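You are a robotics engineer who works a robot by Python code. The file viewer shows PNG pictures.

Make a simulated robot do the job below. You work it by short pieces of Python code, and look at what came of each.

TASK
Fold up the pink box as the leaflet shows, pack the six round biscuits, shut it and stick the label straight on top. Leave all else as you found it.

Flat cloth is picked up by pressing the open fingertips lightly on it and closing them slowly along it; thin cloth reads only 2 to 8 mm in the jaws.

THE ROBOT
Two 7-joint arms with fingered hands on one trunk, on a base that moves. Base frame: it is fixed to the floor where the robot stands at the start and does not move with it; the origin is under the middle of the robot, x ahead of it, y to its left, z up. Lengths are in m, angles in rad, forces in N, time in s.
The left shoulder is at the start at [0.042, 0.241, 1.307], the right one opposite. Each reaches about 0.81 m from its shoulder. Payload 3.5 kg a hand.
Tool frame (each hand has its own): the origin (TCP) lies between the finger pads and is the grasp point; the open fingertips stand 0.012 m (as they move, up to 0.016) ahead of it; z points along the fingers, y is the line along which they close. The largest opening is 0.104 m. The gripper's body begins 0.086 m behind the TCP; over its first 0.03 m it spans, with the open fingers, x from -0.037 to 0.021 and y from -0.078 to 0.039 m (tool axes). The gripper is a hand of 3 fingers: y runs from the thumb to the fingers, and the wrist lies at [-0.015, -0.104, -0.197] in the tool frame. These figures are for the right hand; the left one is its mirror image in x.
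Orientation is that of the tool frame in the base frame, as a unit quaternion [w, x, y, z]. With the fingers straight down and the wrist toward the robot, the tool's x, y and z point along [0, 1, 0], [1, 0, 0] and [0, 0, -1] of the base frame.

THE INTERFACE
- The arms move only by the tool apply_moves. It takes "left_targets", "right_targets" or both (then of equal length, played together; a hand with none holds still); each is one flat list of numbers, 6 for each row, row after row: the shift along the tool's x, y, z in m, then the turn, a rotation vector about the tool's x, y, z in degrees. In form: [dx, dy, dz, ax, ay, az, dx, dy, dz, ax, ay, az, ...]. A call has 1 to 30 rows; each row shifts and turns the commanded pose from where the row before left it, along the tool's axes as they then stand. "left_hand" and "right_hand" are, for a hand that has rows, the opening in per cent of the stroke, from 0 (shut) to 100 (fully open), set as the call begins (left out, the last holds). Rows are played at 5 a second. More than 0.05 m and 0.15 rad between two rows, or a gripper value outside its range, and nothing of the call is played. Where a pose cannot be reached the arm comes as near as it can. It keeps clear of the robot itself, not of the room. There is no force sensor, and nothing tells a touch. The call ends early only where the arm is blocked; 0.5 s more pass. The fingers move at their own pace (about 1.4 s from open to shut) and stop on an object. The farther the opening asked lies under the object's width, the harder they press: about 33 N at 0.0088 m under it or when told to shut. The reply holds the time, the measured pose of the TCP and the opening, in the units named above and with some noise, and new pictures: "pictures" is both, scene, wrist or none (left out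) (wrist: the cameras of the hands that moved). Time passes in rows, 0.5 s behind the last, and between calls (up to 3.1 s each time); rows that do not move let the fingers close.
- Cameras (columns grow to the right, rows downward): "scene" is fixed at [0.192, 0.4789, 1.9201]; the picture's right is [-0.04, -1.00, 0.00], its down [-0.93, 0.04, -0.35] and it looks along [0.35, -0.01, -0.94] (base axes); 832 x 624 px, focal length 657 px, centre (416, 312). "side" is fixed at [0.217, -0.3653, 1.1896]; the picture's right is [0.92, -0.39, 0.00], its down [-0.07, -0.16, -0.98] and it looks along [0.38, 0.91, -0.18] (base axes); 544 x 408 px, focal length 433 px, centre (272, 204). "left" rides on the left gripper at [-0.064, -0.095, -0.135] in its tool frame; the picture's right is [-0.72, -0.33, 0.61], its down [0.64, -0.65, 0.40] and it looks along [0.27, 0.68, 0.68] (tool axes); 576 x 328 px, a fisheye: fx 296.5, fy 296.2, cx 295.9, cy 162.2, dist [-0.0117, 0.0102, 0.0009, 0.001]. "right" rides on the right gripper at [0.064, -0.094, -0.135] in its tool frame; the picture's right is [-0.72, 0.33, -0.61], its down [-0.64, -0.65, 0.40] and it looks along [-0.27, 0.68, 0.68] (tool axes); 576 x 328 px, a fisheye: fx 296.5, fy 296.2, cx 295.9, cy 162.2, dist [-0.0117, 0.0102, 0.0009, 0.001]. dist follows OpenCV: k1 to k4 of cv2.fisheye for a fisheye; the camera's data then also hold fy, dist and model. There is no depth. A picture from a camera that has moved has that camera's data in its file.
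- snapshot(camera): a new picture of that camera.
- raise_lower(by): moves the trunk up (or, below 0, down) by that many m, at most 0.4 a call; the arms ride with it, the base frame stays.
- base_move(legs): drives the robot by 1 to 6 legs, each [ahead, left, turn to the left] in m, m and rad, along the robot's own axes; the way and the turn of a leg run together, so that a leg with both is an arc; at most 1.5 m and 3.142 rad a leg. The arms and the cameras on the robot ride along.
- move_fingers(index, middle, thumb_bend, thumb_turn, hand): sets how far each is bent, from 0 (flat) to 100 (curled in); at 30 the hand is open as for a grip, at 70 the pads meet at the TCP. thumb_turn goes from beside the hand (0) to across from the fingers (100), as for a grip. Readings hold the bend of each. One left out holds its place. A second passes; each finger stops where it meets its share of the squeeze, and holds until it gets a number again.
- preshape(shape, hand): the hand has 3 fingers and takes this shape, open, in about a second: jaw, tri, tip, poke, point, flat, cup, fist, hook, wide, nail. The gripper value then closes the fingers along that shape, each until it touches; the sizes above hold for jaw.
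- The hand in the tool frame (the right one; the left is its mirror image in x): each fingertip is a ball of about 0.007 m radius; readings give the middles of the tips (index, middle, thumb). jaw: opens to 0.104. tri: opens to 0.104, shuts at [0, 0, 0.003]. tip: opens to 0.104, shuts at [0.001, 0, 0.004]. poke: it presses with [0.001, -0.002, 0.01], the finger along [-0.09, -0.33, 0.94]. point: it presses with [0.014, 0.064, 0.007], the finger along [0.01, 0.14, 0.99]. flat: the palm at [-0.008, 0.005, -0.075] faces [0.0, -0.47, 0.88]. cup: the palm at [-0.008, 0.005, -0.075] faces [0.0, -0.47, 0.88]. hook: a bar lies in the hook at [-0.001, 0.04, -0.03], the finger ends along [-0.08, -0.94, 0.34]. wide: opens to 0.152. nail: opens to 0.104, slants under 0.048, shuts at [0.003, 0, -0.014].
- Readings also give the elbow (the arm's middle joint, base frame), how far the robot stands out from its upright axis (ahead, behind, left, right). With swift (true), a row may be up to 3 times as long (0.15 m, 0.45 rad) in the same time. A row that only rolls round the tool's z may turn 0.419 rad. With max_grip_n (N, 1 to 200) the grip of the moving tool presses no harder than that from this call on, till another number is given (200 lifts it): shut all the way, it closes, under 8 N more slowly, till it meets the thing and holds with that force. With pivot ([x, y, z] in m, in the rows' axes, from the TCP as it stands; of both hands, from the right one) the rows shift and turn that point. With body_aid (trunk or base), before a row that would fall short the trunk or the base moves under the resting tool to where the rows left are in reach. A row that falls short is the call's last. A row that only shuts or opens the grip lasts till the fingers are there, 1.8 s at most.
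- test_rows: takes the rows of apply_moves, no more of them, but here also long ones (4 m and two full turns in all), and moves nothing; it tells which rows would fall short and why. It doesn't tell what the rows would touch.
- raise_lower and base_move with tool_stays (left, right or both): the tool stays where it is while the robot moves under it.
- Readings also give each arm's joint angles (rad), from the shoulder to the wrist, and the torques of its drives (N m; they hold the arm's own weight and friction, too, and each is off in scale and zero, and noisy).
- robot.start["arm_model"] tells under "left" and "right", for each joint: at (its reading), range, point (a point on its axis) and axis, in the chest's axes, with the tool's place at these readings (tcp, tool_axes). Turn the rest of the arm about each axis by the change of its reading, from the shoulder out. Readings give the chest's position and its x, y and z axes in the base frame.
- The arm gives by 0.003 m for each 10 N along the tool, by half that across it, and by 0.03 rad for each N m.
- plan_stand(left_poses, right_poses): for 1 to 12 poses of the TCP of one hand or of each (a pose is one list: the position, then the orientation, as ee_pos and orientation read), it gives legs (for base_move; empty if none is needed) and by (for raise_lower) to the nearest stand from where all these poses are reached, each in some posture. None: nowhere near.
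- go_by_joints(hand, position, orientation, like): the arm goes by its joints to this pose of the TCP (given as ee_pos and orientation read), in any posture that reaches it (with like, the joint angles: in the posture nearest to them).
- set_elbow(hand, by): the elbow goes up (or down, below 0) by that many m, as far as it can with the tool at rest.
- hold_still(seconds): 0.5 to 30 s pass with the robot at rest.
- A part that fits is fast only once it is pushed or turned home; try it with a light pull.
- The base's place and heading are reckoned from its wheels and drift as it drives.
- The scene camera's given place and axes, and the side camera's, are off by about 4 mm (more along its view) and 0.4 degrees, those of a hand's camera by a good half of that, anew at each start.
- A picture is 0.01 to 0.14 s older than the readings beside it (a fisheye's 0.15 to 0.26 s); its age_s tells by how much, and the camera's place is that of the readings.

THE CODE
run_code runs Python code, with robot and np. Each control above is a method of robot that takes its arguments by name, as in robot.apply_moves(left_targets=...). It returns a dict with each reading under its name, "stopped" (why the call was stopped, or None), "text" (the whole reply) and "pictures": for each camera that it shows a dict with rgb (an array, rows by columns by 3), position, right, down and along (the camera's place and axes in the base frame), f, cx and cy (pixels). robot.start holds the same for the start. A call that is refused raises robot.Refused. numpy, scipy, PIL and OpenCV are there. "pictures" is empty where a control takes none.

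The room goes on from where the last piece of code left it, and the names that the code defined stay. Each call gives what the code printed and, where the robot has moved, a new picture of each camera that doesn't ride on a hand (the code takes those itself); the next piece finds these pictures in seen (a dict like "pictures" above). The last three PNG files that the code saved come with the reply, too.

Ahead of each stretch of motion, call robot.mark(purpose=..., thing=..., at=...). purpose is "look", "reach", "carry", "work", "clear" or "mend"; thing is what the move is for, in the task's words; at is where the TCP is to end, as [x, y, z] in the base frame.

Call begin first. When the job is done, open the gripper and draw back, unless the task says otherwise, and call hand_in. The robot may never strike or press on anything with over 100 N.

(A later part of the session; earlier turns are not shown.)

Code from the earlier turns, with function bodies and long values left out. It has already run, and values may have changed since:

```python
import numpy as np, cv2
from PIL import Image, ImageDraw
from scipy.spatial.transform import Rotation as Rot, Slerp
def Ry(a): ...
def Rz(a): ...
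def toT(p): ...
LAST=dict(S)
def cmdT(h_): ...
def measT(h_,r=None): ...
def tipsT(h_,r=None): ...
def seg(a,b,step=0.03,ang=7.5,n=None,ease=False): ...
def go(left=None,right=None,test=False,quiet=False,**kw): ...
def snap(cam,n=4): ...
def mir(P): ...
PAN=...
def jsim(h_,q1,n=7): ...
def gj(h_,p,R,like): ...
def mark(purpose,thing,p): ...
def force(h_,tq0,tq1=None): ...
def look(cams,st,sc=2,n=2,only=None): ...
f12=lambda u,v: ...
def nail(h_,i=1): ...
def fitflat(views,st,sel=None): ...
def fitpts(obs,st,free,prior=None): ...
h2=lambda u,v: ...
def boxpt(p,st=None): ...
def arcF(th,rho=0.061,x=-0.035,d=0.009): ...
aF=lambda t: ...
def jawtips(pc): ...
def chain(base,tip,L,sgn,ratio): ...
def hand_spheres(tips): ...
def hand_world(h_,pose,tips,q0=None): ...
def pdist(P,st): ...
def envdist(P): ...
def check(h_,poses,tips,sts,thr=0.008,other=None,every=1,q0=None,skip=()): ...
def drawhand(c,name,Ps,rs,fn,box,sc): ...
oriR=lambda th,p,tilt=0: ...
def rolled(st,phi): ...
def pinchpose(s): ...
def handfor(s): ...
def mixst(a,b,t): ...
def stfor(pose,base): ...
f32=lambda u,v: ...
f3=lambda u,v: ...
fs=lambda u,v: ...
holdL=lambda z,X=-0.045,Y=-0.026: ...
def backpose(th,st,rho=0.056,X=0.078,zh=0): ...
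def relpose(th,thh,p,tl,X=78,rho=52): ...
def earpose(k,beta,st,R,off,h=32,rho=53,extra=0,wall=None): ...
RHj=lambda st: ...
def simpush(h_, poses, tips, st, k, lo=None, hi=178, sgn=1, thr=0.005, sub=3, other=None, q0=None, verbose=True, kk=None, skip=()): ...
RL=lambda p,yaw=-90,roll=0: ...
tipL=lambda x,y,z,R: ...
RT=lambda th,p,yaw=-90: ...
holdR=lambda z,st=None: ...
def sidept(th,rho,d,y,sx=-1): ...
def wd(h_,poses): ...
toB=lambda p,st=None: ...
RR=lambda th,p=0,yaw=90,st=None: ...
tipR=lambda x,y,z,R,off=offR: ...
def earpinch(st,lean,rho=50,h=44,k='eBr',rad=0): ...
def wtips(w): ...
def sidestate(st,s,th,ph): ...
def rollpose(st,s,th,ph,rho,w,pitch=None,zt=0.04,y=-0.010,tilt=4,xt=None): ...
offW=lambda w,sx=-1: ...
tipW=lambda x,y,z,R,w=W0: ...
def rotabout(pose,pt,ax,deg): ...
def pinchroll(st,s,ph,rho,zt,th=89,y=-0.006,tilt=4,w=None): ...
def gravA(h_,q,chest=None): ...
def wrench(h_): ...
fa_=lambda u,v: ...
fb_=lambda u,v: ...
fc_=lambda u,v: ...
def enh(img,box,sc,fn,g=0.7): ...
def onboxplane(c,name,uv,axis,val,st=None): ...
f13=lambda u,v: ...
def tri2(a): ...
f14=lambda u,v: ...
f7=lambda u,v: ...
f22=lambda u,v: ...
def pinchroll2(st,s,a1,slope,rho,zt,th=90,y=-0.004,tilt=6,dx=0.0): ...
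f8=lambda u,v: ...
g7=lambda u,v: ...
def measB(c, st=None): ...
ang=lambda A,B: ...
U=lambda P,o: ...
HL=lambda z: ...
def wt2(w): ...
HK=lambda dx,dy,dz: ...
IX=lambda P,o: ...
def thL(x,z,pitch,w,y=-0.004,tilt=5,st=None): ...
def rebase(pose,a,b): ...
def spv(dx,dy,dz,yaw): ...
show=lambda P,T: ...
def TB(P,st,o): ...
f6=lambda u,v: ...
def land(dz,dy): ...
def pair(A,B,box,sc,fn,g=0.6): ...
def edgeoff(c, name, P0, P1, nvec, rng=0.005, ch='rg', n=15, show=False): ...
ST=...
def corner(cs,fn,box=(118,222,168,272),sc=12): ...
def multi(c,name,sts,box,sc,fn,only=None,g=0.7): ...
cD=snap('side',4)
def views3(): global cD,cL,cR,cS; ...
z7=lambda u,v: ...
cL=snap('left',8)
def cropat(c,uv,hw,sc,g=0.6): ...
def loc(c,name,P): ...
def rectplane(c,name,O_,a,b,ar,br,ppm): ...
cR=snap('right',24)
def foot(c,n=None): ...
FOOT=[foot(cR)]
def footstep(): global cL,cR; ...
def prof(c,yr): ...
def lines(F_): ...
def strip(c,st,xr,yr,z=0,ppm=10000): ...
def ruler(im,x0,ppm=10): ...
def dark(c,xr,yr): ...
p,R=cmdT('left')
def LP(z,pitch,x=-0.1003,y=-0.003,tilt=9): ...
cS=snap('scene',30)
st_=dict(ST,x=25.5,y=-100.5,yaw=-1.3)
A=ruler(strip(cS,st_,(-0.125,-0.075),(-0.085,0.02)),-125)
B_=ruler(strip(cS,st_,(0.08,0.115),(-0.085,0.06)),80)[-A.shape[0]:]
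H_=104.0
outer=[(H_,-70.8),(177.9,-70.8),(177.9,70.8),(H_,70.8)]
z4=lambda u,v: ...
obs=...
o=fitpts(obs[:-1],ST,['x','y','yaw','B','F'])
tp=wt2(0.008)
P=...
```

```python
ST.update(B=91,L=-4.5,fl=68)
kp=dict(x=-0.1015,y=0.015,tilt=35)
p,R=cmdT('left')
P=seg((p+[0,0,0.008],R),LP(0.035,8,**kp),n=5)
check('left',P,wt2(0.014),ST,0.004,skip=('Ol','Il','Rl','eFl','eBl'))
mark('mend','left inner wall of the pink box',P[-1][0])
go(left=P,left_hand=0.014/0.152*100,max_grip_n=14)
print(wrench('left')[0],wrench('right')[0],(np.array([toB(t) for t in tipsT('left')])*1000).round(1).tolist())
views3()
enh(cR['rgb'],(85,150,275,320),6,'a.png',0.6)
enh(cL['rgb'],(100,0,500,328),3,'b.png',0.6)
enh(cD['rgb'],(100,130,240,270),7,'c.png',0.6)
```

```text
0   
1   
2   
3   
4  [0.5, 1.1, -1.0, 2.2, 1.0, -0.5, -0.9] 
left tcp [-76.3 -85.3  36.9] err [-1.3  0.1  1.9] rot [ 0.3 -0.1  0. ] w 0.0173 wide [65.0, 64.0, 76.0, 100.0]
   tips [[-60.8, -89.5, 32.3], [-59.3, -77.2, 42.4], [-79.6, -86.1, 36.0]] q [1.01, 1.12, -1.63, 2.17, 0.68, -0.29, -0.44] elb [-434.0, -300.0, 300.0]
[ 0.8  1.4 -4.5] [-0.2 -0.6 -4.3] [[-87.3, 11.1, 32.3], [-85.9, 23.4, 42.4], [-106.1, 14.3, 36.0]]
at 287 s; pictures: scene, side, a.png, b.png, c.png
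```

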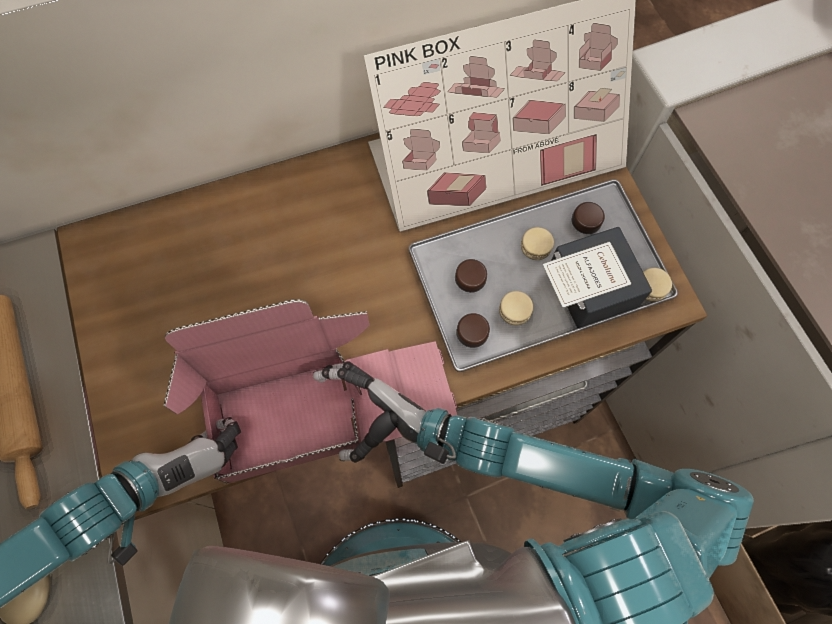

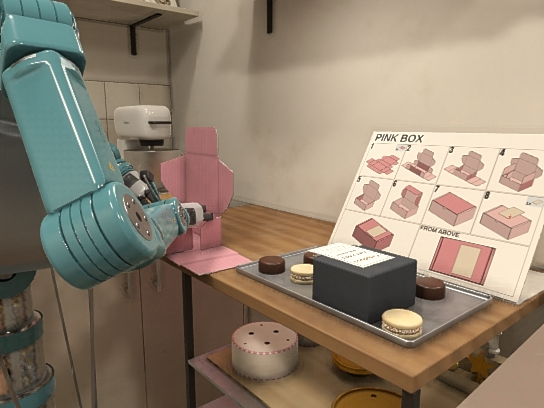

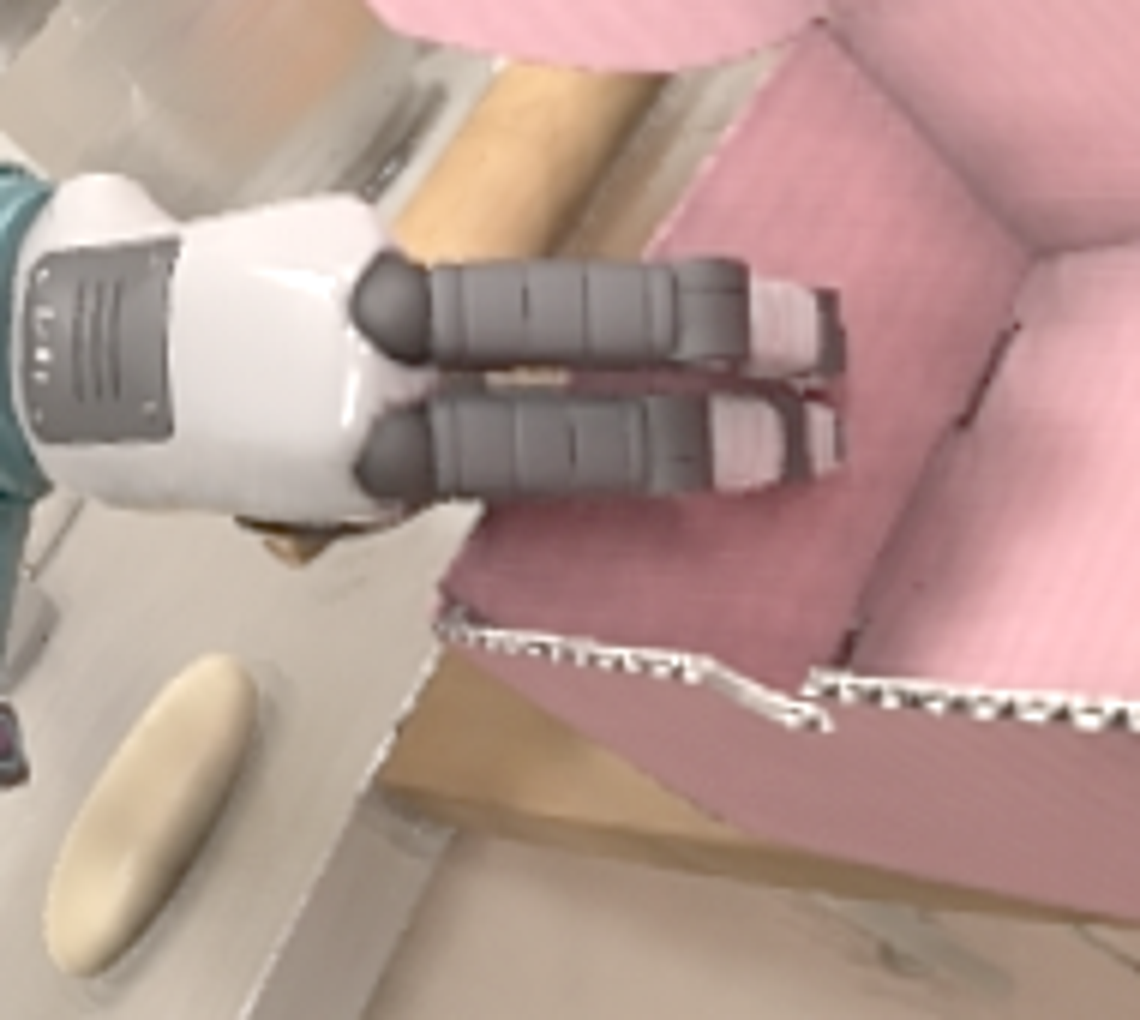

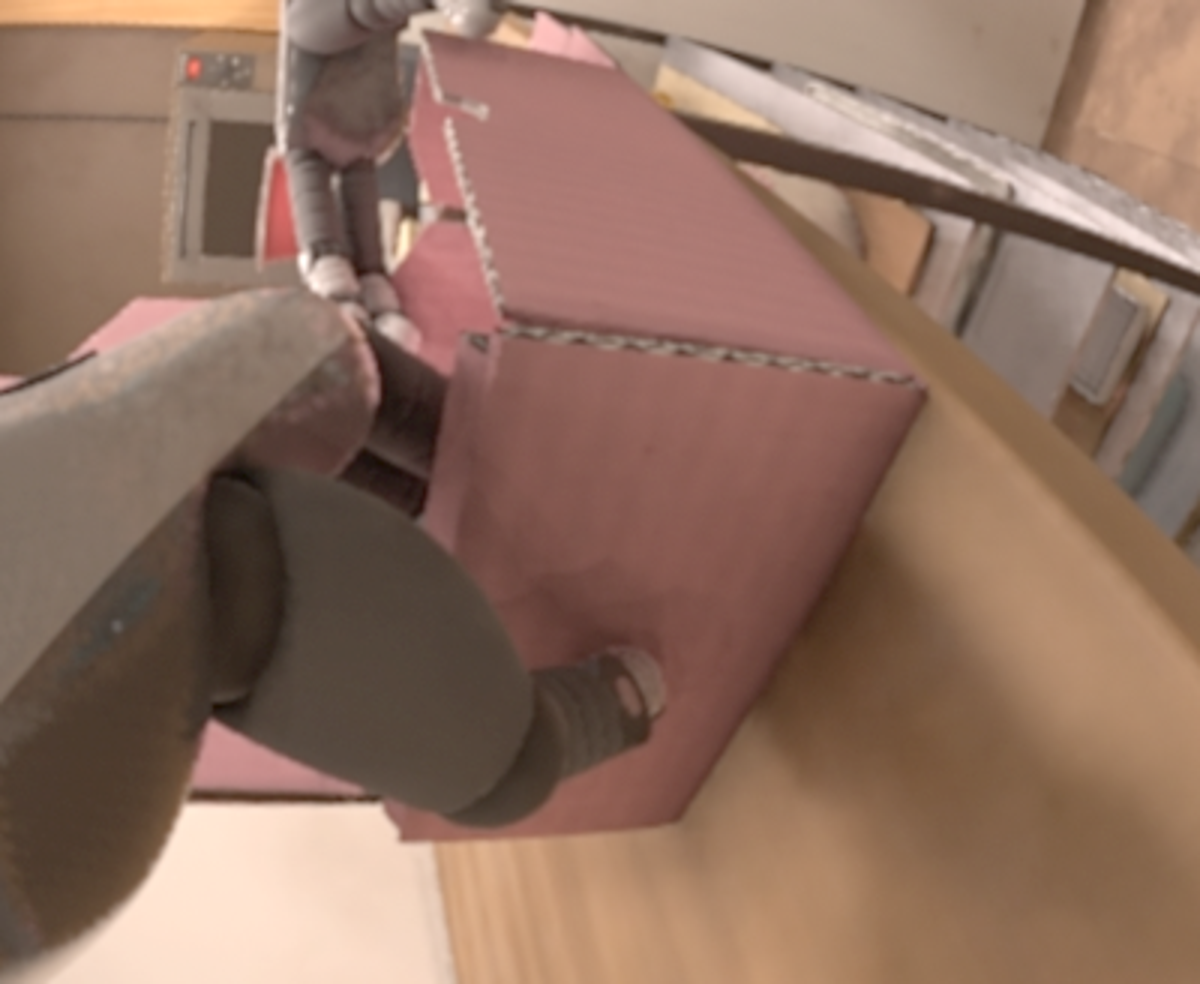

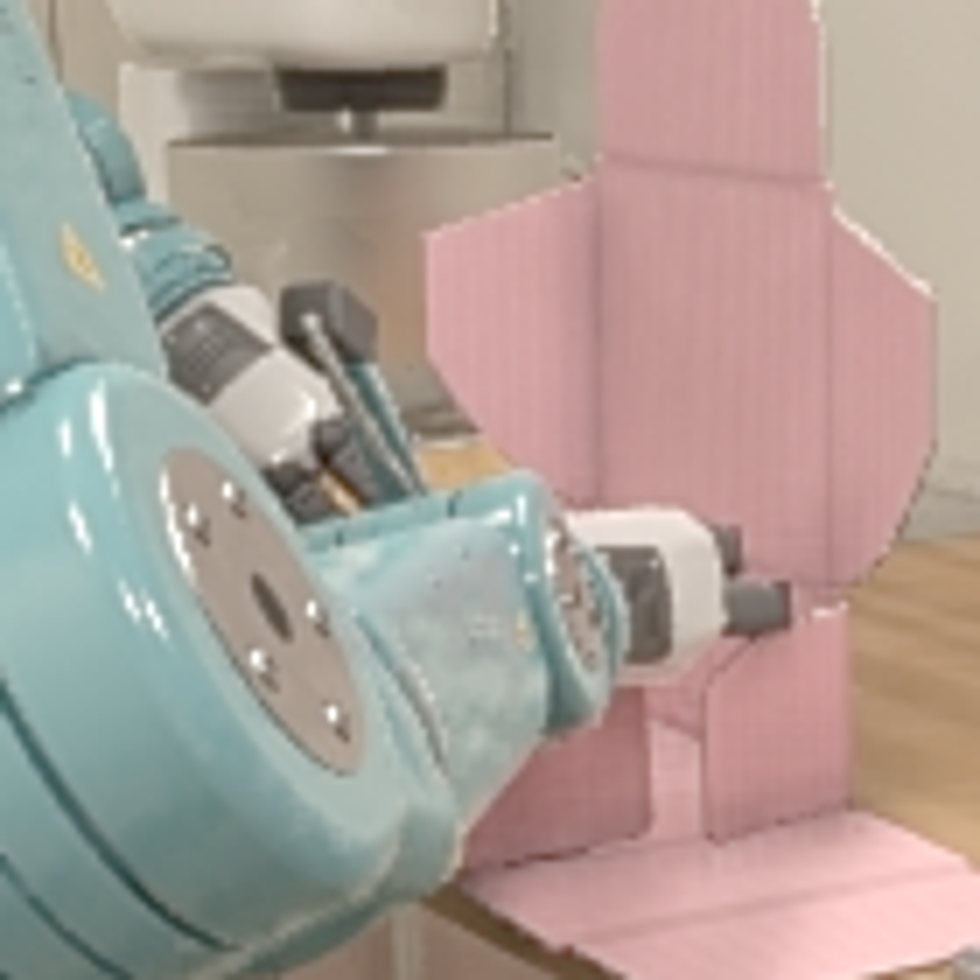

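```python
cS=snap('scene',12)
enh(cS['rgb'],(140,290,470,510),4,'a.png',0.9)
enh(cL['rgb'],(190,80,300,180),10,'b.png',0.6)
```

```text
at 287 s; pictures: a.png, b.png
```

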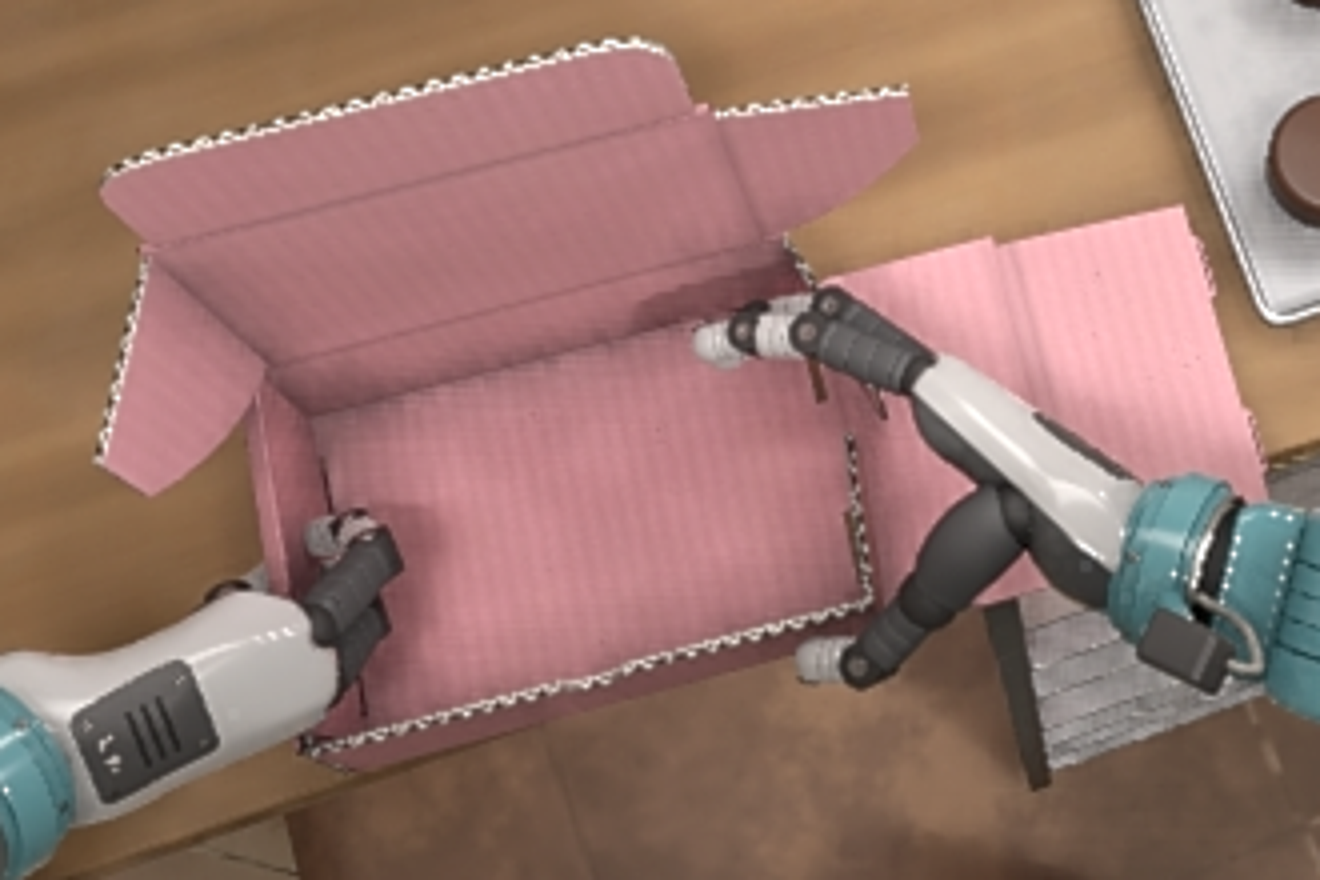

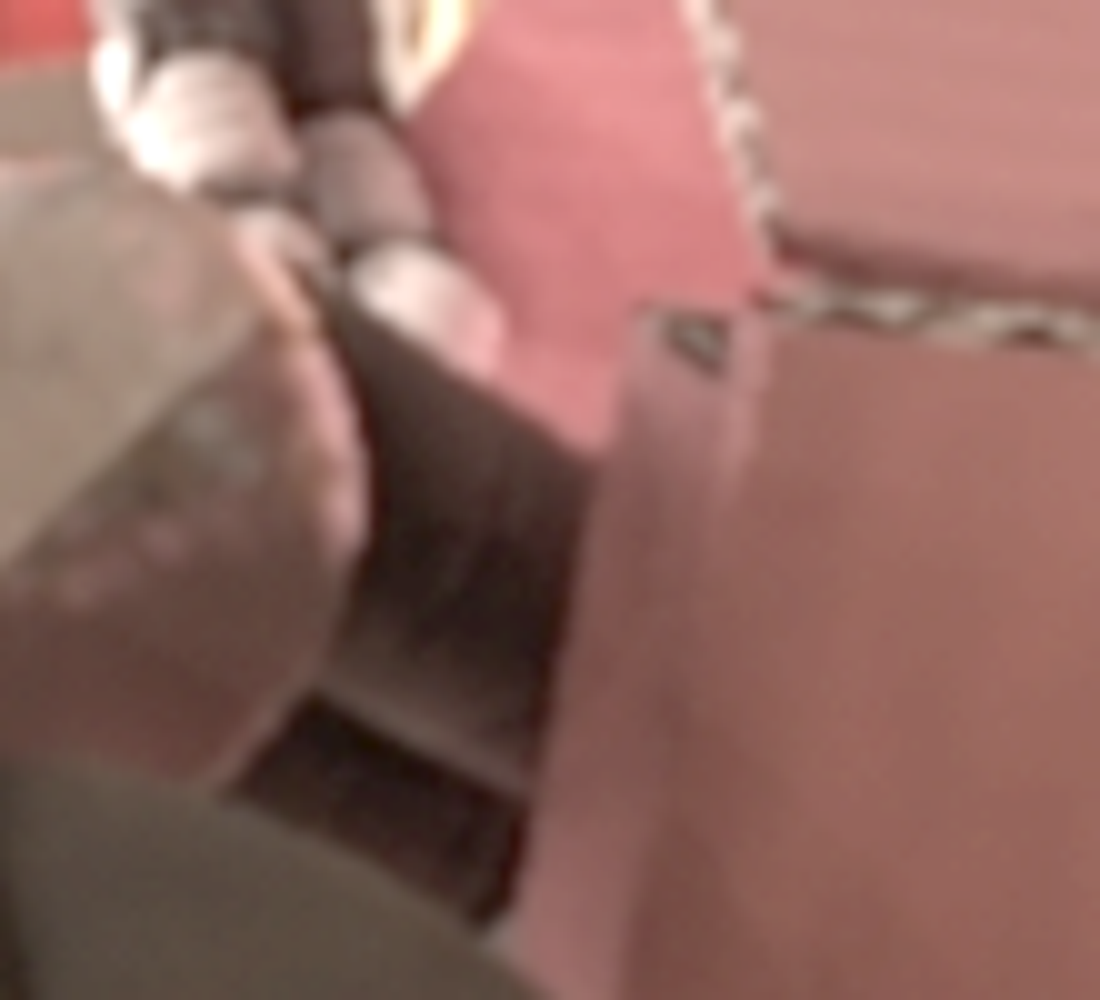

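```python
obs=[(cS,'scene','Ir',(255.7,63.8),z4(1182,206)),(cS,'scene','Or',(177.9,70.8),z4(992,238)),(cS,'scene','base',(97.2,22),z4(823,401)),(cS,'scene','base',(97.2,-22),z4(850,512)),(cS,'scene','base',(-95.5,51),z4(323,458)),(cS,'scene','base',(-95.5,-51),z4(365,716)),(cS,'scene','B',(100.7,143),z4(786,236)),(cS,'scene','F',(100.7,-142.7),z4(868,603)),(cS,'scene','F',(-100.7,-142.7),z4(312,752))]
o=fitpts(obs,ST,['x','y','yaw','B','F'])
ST.update({k:o[k] for k in ('x','y','yaw','B','F')});RB=Rz(ST['yaw']);Pc=boxpt((-0.100,-0.068,0.074))
nm,P,r,q,e=hand_world('left',measT('left'),np.array(LAST['left_fingertips'])*[-1,1,1])
j=nm.index('palm');print('bulge',(toB(P[j])*1000).round(1),'tcp',(toB(measT('left')[0])*1000).round(1))
p,R=cmdT('left');tgt=p+[0,0,-0.020]
mark('work','left ridge of the pink box',tgt)
go(left=seg((p,R),(tgt,R),n=4)+[(tgt,R)])
FOOT=[];RID=[];footstep()
enh(cL['rgb'],(190,80,300,180),10,'b.png',0.6)
enh(cR['rgb'],(85,150,275,320),6,'c.png',0.6)
```

```text
{'x': 30.5, 'y': -92.3, 'yaw': -4.5, 'B': 91.5, 'F': 88.1} res [ 0.5 -0.2  0.1 -0.2  0.1  0.5 -0.3 -0.4  0.2  0.1  0.4  0.  -0.3  0.1  0.8 -0.2 -1.4  0.3]
bulge [-97.  -54.1 101.8] tcp [-107.    -1.4   36.9]
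left tcp [-76.  -84.4  21.3] err [-1.1  1.   6.3] rot [ 0.2 -0.4  0. ] w 0.016 wide [66.0, 64.0, 75.0, 100.0]
   tips [[-60.7, -88.2, 17.8], [-60.4, -76.3, 27.7], [-79.9, -82.8, 21.0]] q [0.96, 1.1, -1.62, 2.12, 0.64, -0.26, -0.44] elb [-431.0, -298.0, 291.0]
[[-91.2, -3.1, 17.8], [-91.9, 8.8, 27.7], [-110.8, 0.8, 21.0]] gap 4.3 [66.0, 64.0, 75.0, 100.0] 0.016 [  2.1   0.5 -14.8] [-1.   0.  -4.6]
at 288 s; pictures: scene, side, a.png, b.png, c.png
```

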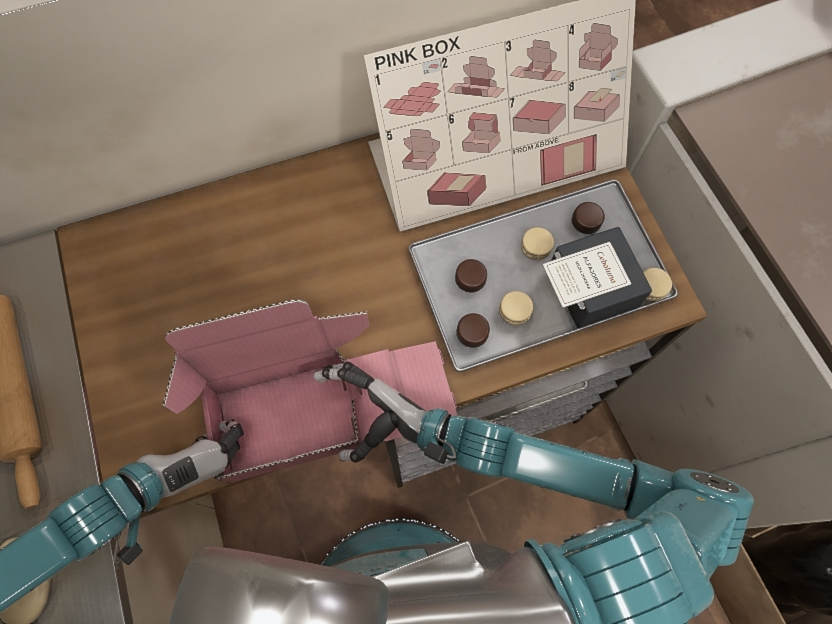

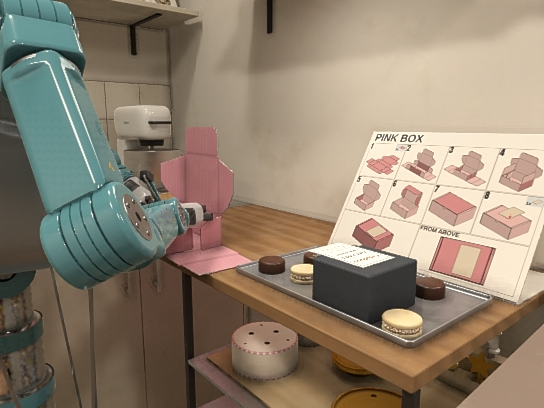

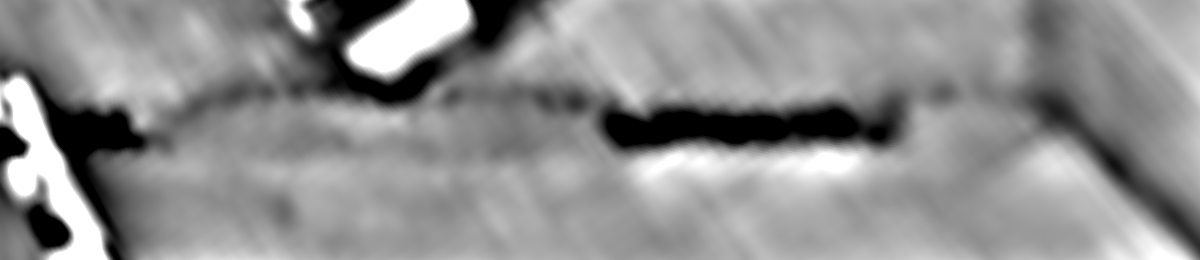

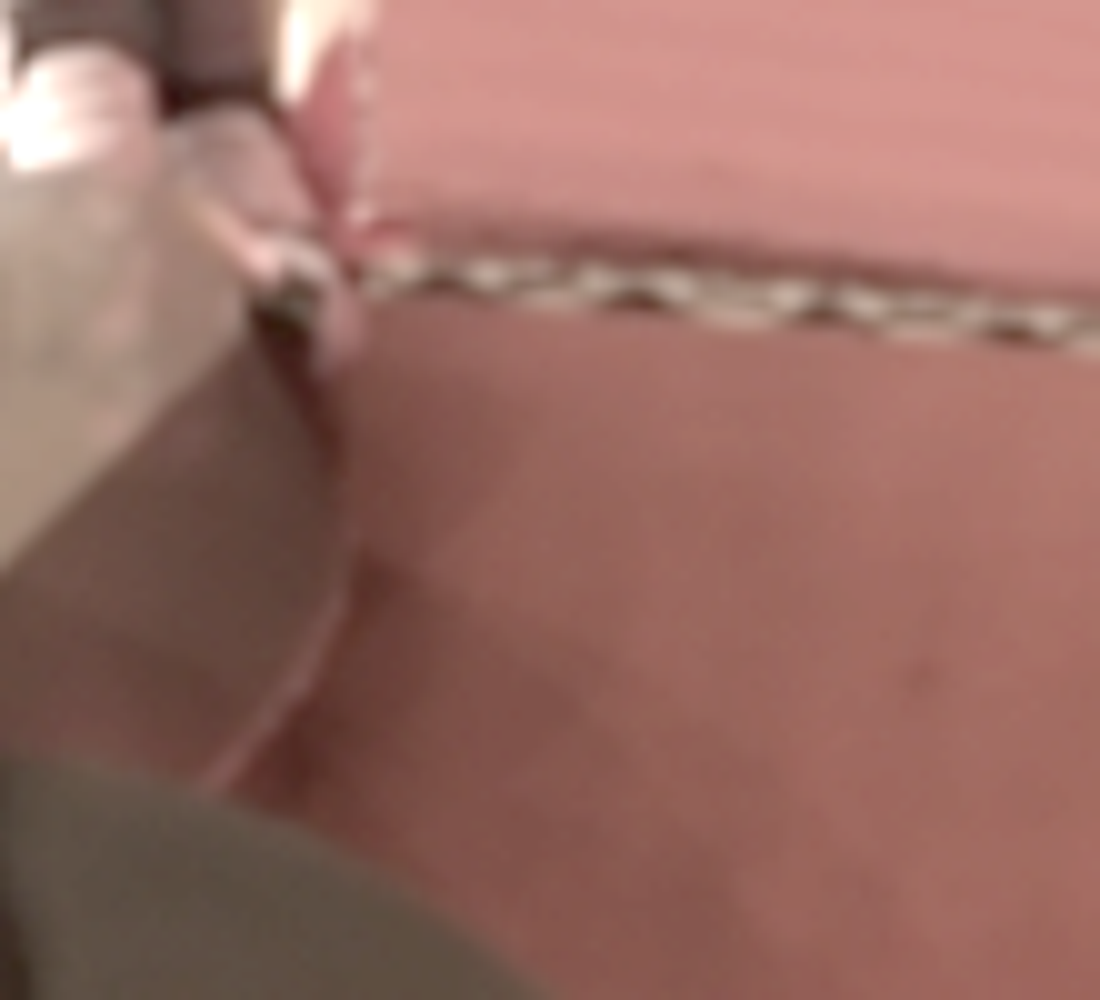

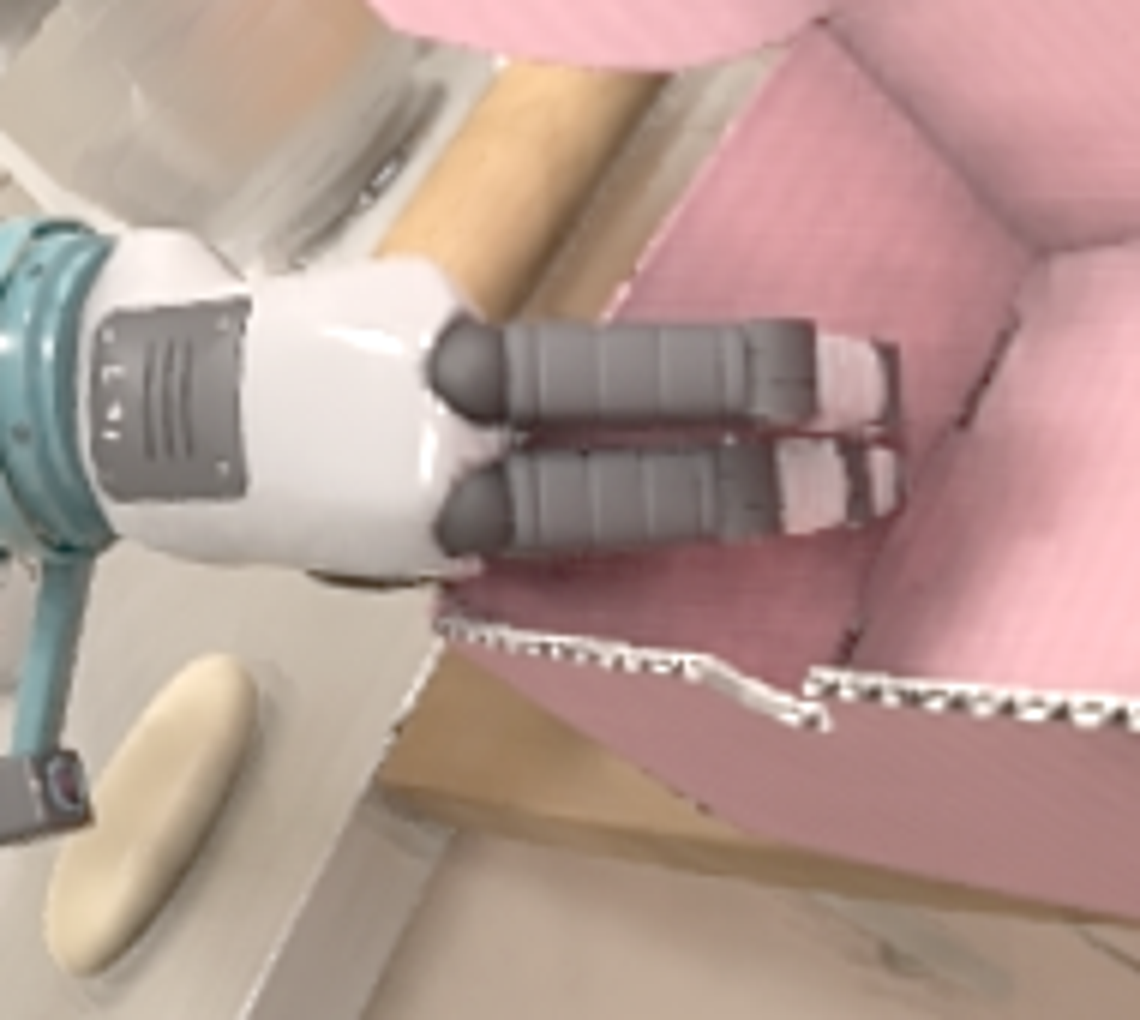

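```python
p,R=cmdT('left');tgt=p+[0,0,-0.009]
mark('work','left ridge of the pink box',tgt)
go(left=seg((p,R),(tgt,R),n=2)+[(tgt,R)])
footstep();print([lines(F_) for F_ in FOOT])
enh(cL['rgb'],(190,80,300,180),10,'b.png',0.6)
enh(cR['rgb'],(85,150,275,320),6,'c.png',0.6)
```

```text
left tcp [-71.7 -86.4  14.7] err [ 3.2 -1.   8.7] rot [-1.1 -0.6  0.1] w 0.0159 wide [63.0, 64.0, 67.0, 100.0]
   tips [[-55.0, -91.3, 11.2], [-55.2, -77.0, 20.3], [-80.8, -84.1, 12.3]] q [0.97, 1.08, -1.64, 2.1, 0.67, -0.26, -0.44] elb [-429.0, -296.0, 289.0]
[[-85.3, -5.7, 11.2], [-86.6, 8.6, 20.3], [-111.6, -0.5, 12.3]] gap 10.7 [63.0, 64.0, 67.0, 100.0] 0.0159 [  3.4   5.  -23.4] [-1.2 -0.9 -4.4]
[[(np.float64(9.47), np.float64(8.5), np.float64(10.5)), (np.float64(9.14), np.float64(8.2), np.float64(10.1)), (np.float64(12.44), np.float64(10.6), np.float64(14.3)), (np.float64(14.05), np.float64(13.1), np.float64(15.0))], [(np.float64(11.01), np.float64(10.3), np.float64(11.6)), (np.float64(10.71), np.float64(9.8), np.float64(11.4)), (np.float64(12.91), np.float64(11.3), np.float64(14.5)), (np.float64(13.26), np.float64(12.0), np.float64(14.5))]]
at 289 s; pictures: scene, side, a.png, b.png, c.png
```

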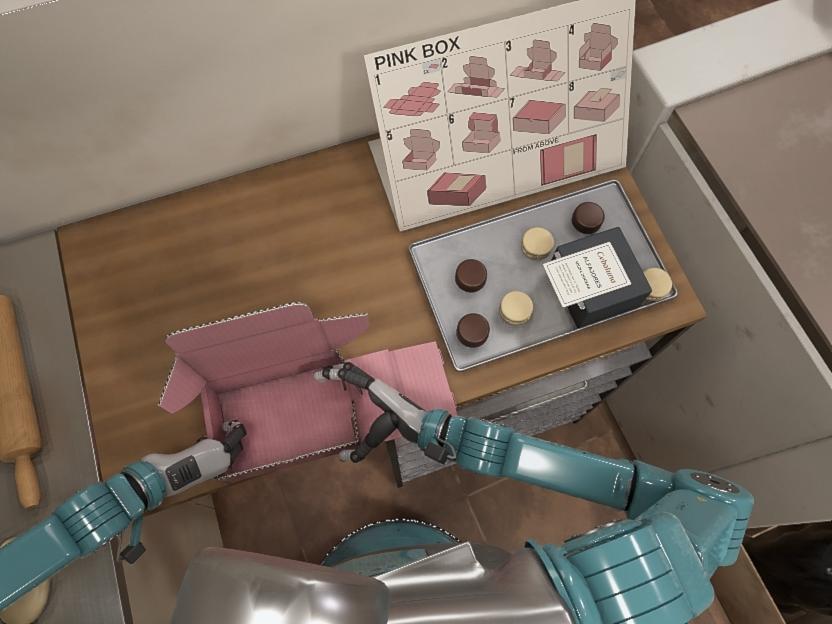

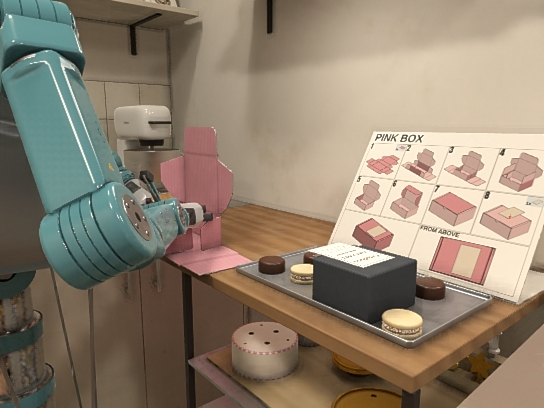

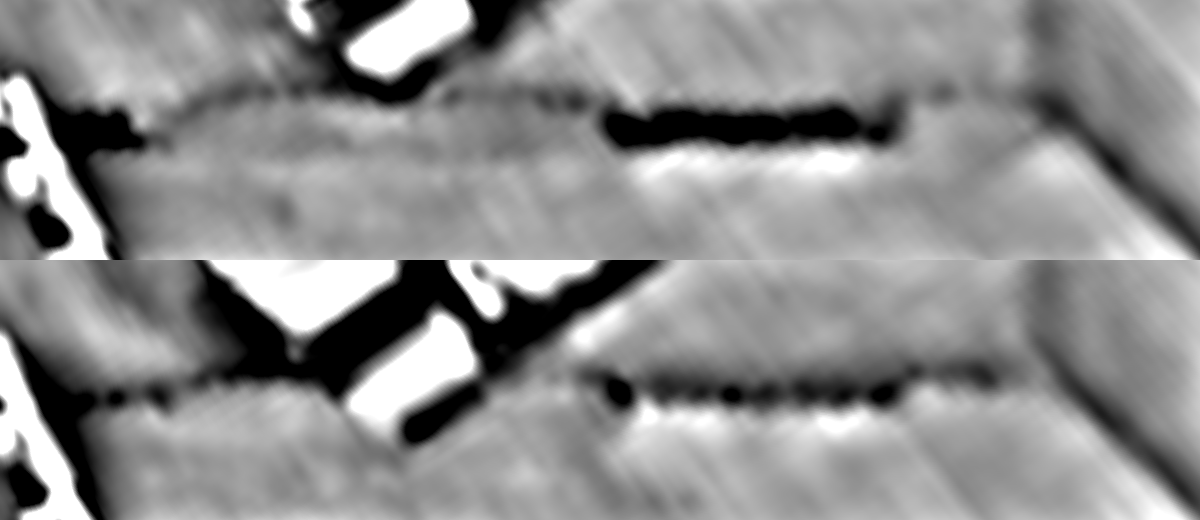

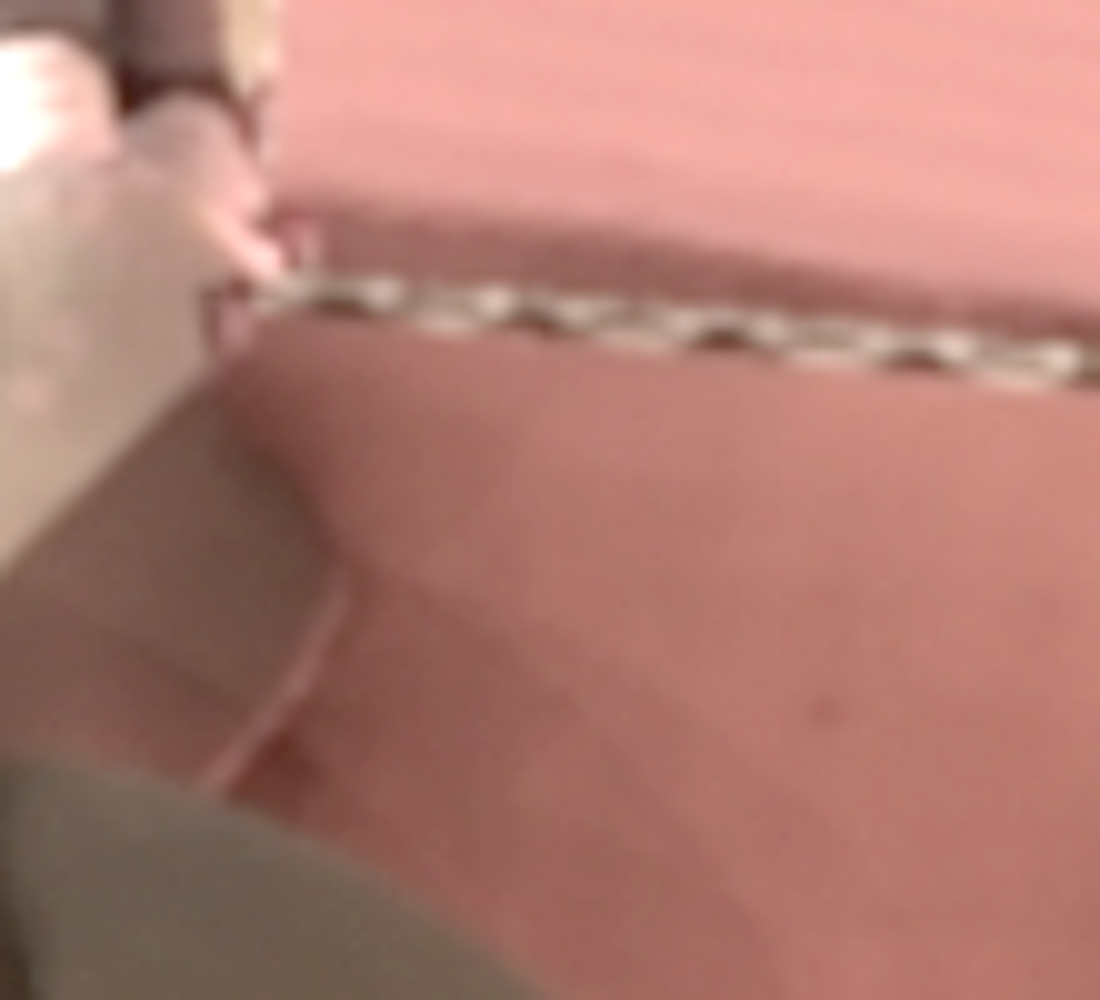

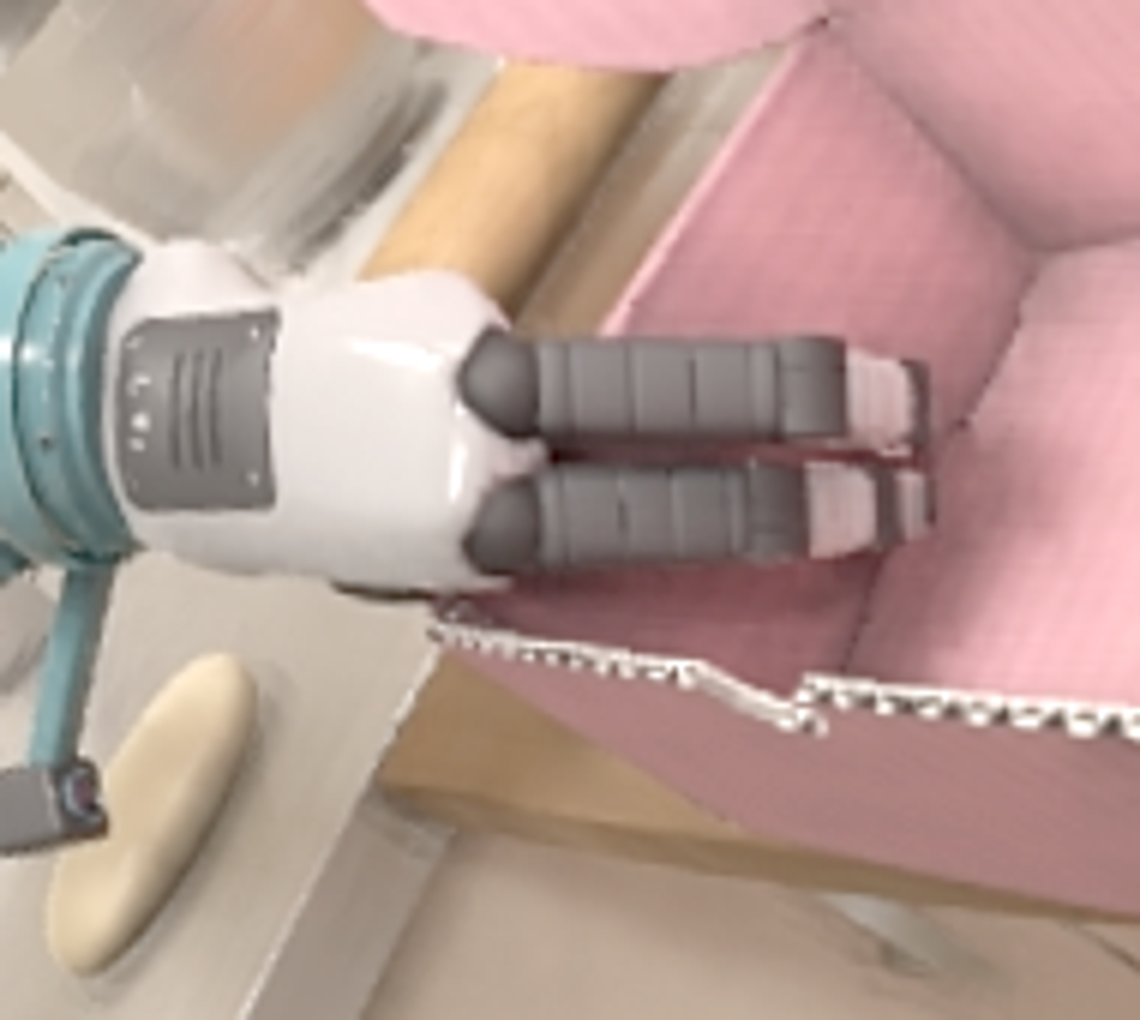

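```python
p,R=cmdT('left');tgt=p+[0,0,-0.006]
mark('work','left ridge of the pink box',tgt)
go(left=[(tgt,R)]*2)
footstep();print([lines(F_) for F_ in FOOT[-1:]])
enh(cL['rgb'],(190,80,300,180),10,'b.png',0.6)
enh(cR['rgb'],(85,150,275,320),6,'c.png',0.6)
```

```text
left tcp [-70.1 -86.2  12.7] err [ 4.9 -0.8 12.7] rot [-1.2 -1.2 -0.2] w 0.0152 wide [66.0, 65.0, 64.0, 100.0]
   tips [[-56.7, -89.7, 8.6], [-55.9, -75.8, 17.3], [-85.5, -84.1, 8.1]] q [0.98, 1.08, -1.65, 2.09, 0.67, -0.23, -0.44] elb [-428.0, -296.0, 288.0]
[[-87.1, -4.3, 8.6], [-87.4, 9.7, 17.3], [-116.3, -0.9, 8.1]] gap 14.0 [66.0, 65.0, 64.0, 100.0] 0.0152 [  1.6   5.3 -32.7] [-0.3 -0.2 -3.8]
[[(np.float64(11.84), np.float64(11.1), np.float64(12.4)), (np.float64(10.77), np.float64(10.0), np.float64(11.4)), (np.float64(12.41), np.float64(10.4), np.float64(14.3)), (np.float64(13.36), np.float64(11.9), np.float64(14.7))]]
at 290 s; pictures: scene, side, a.png, b.png, c.png
```

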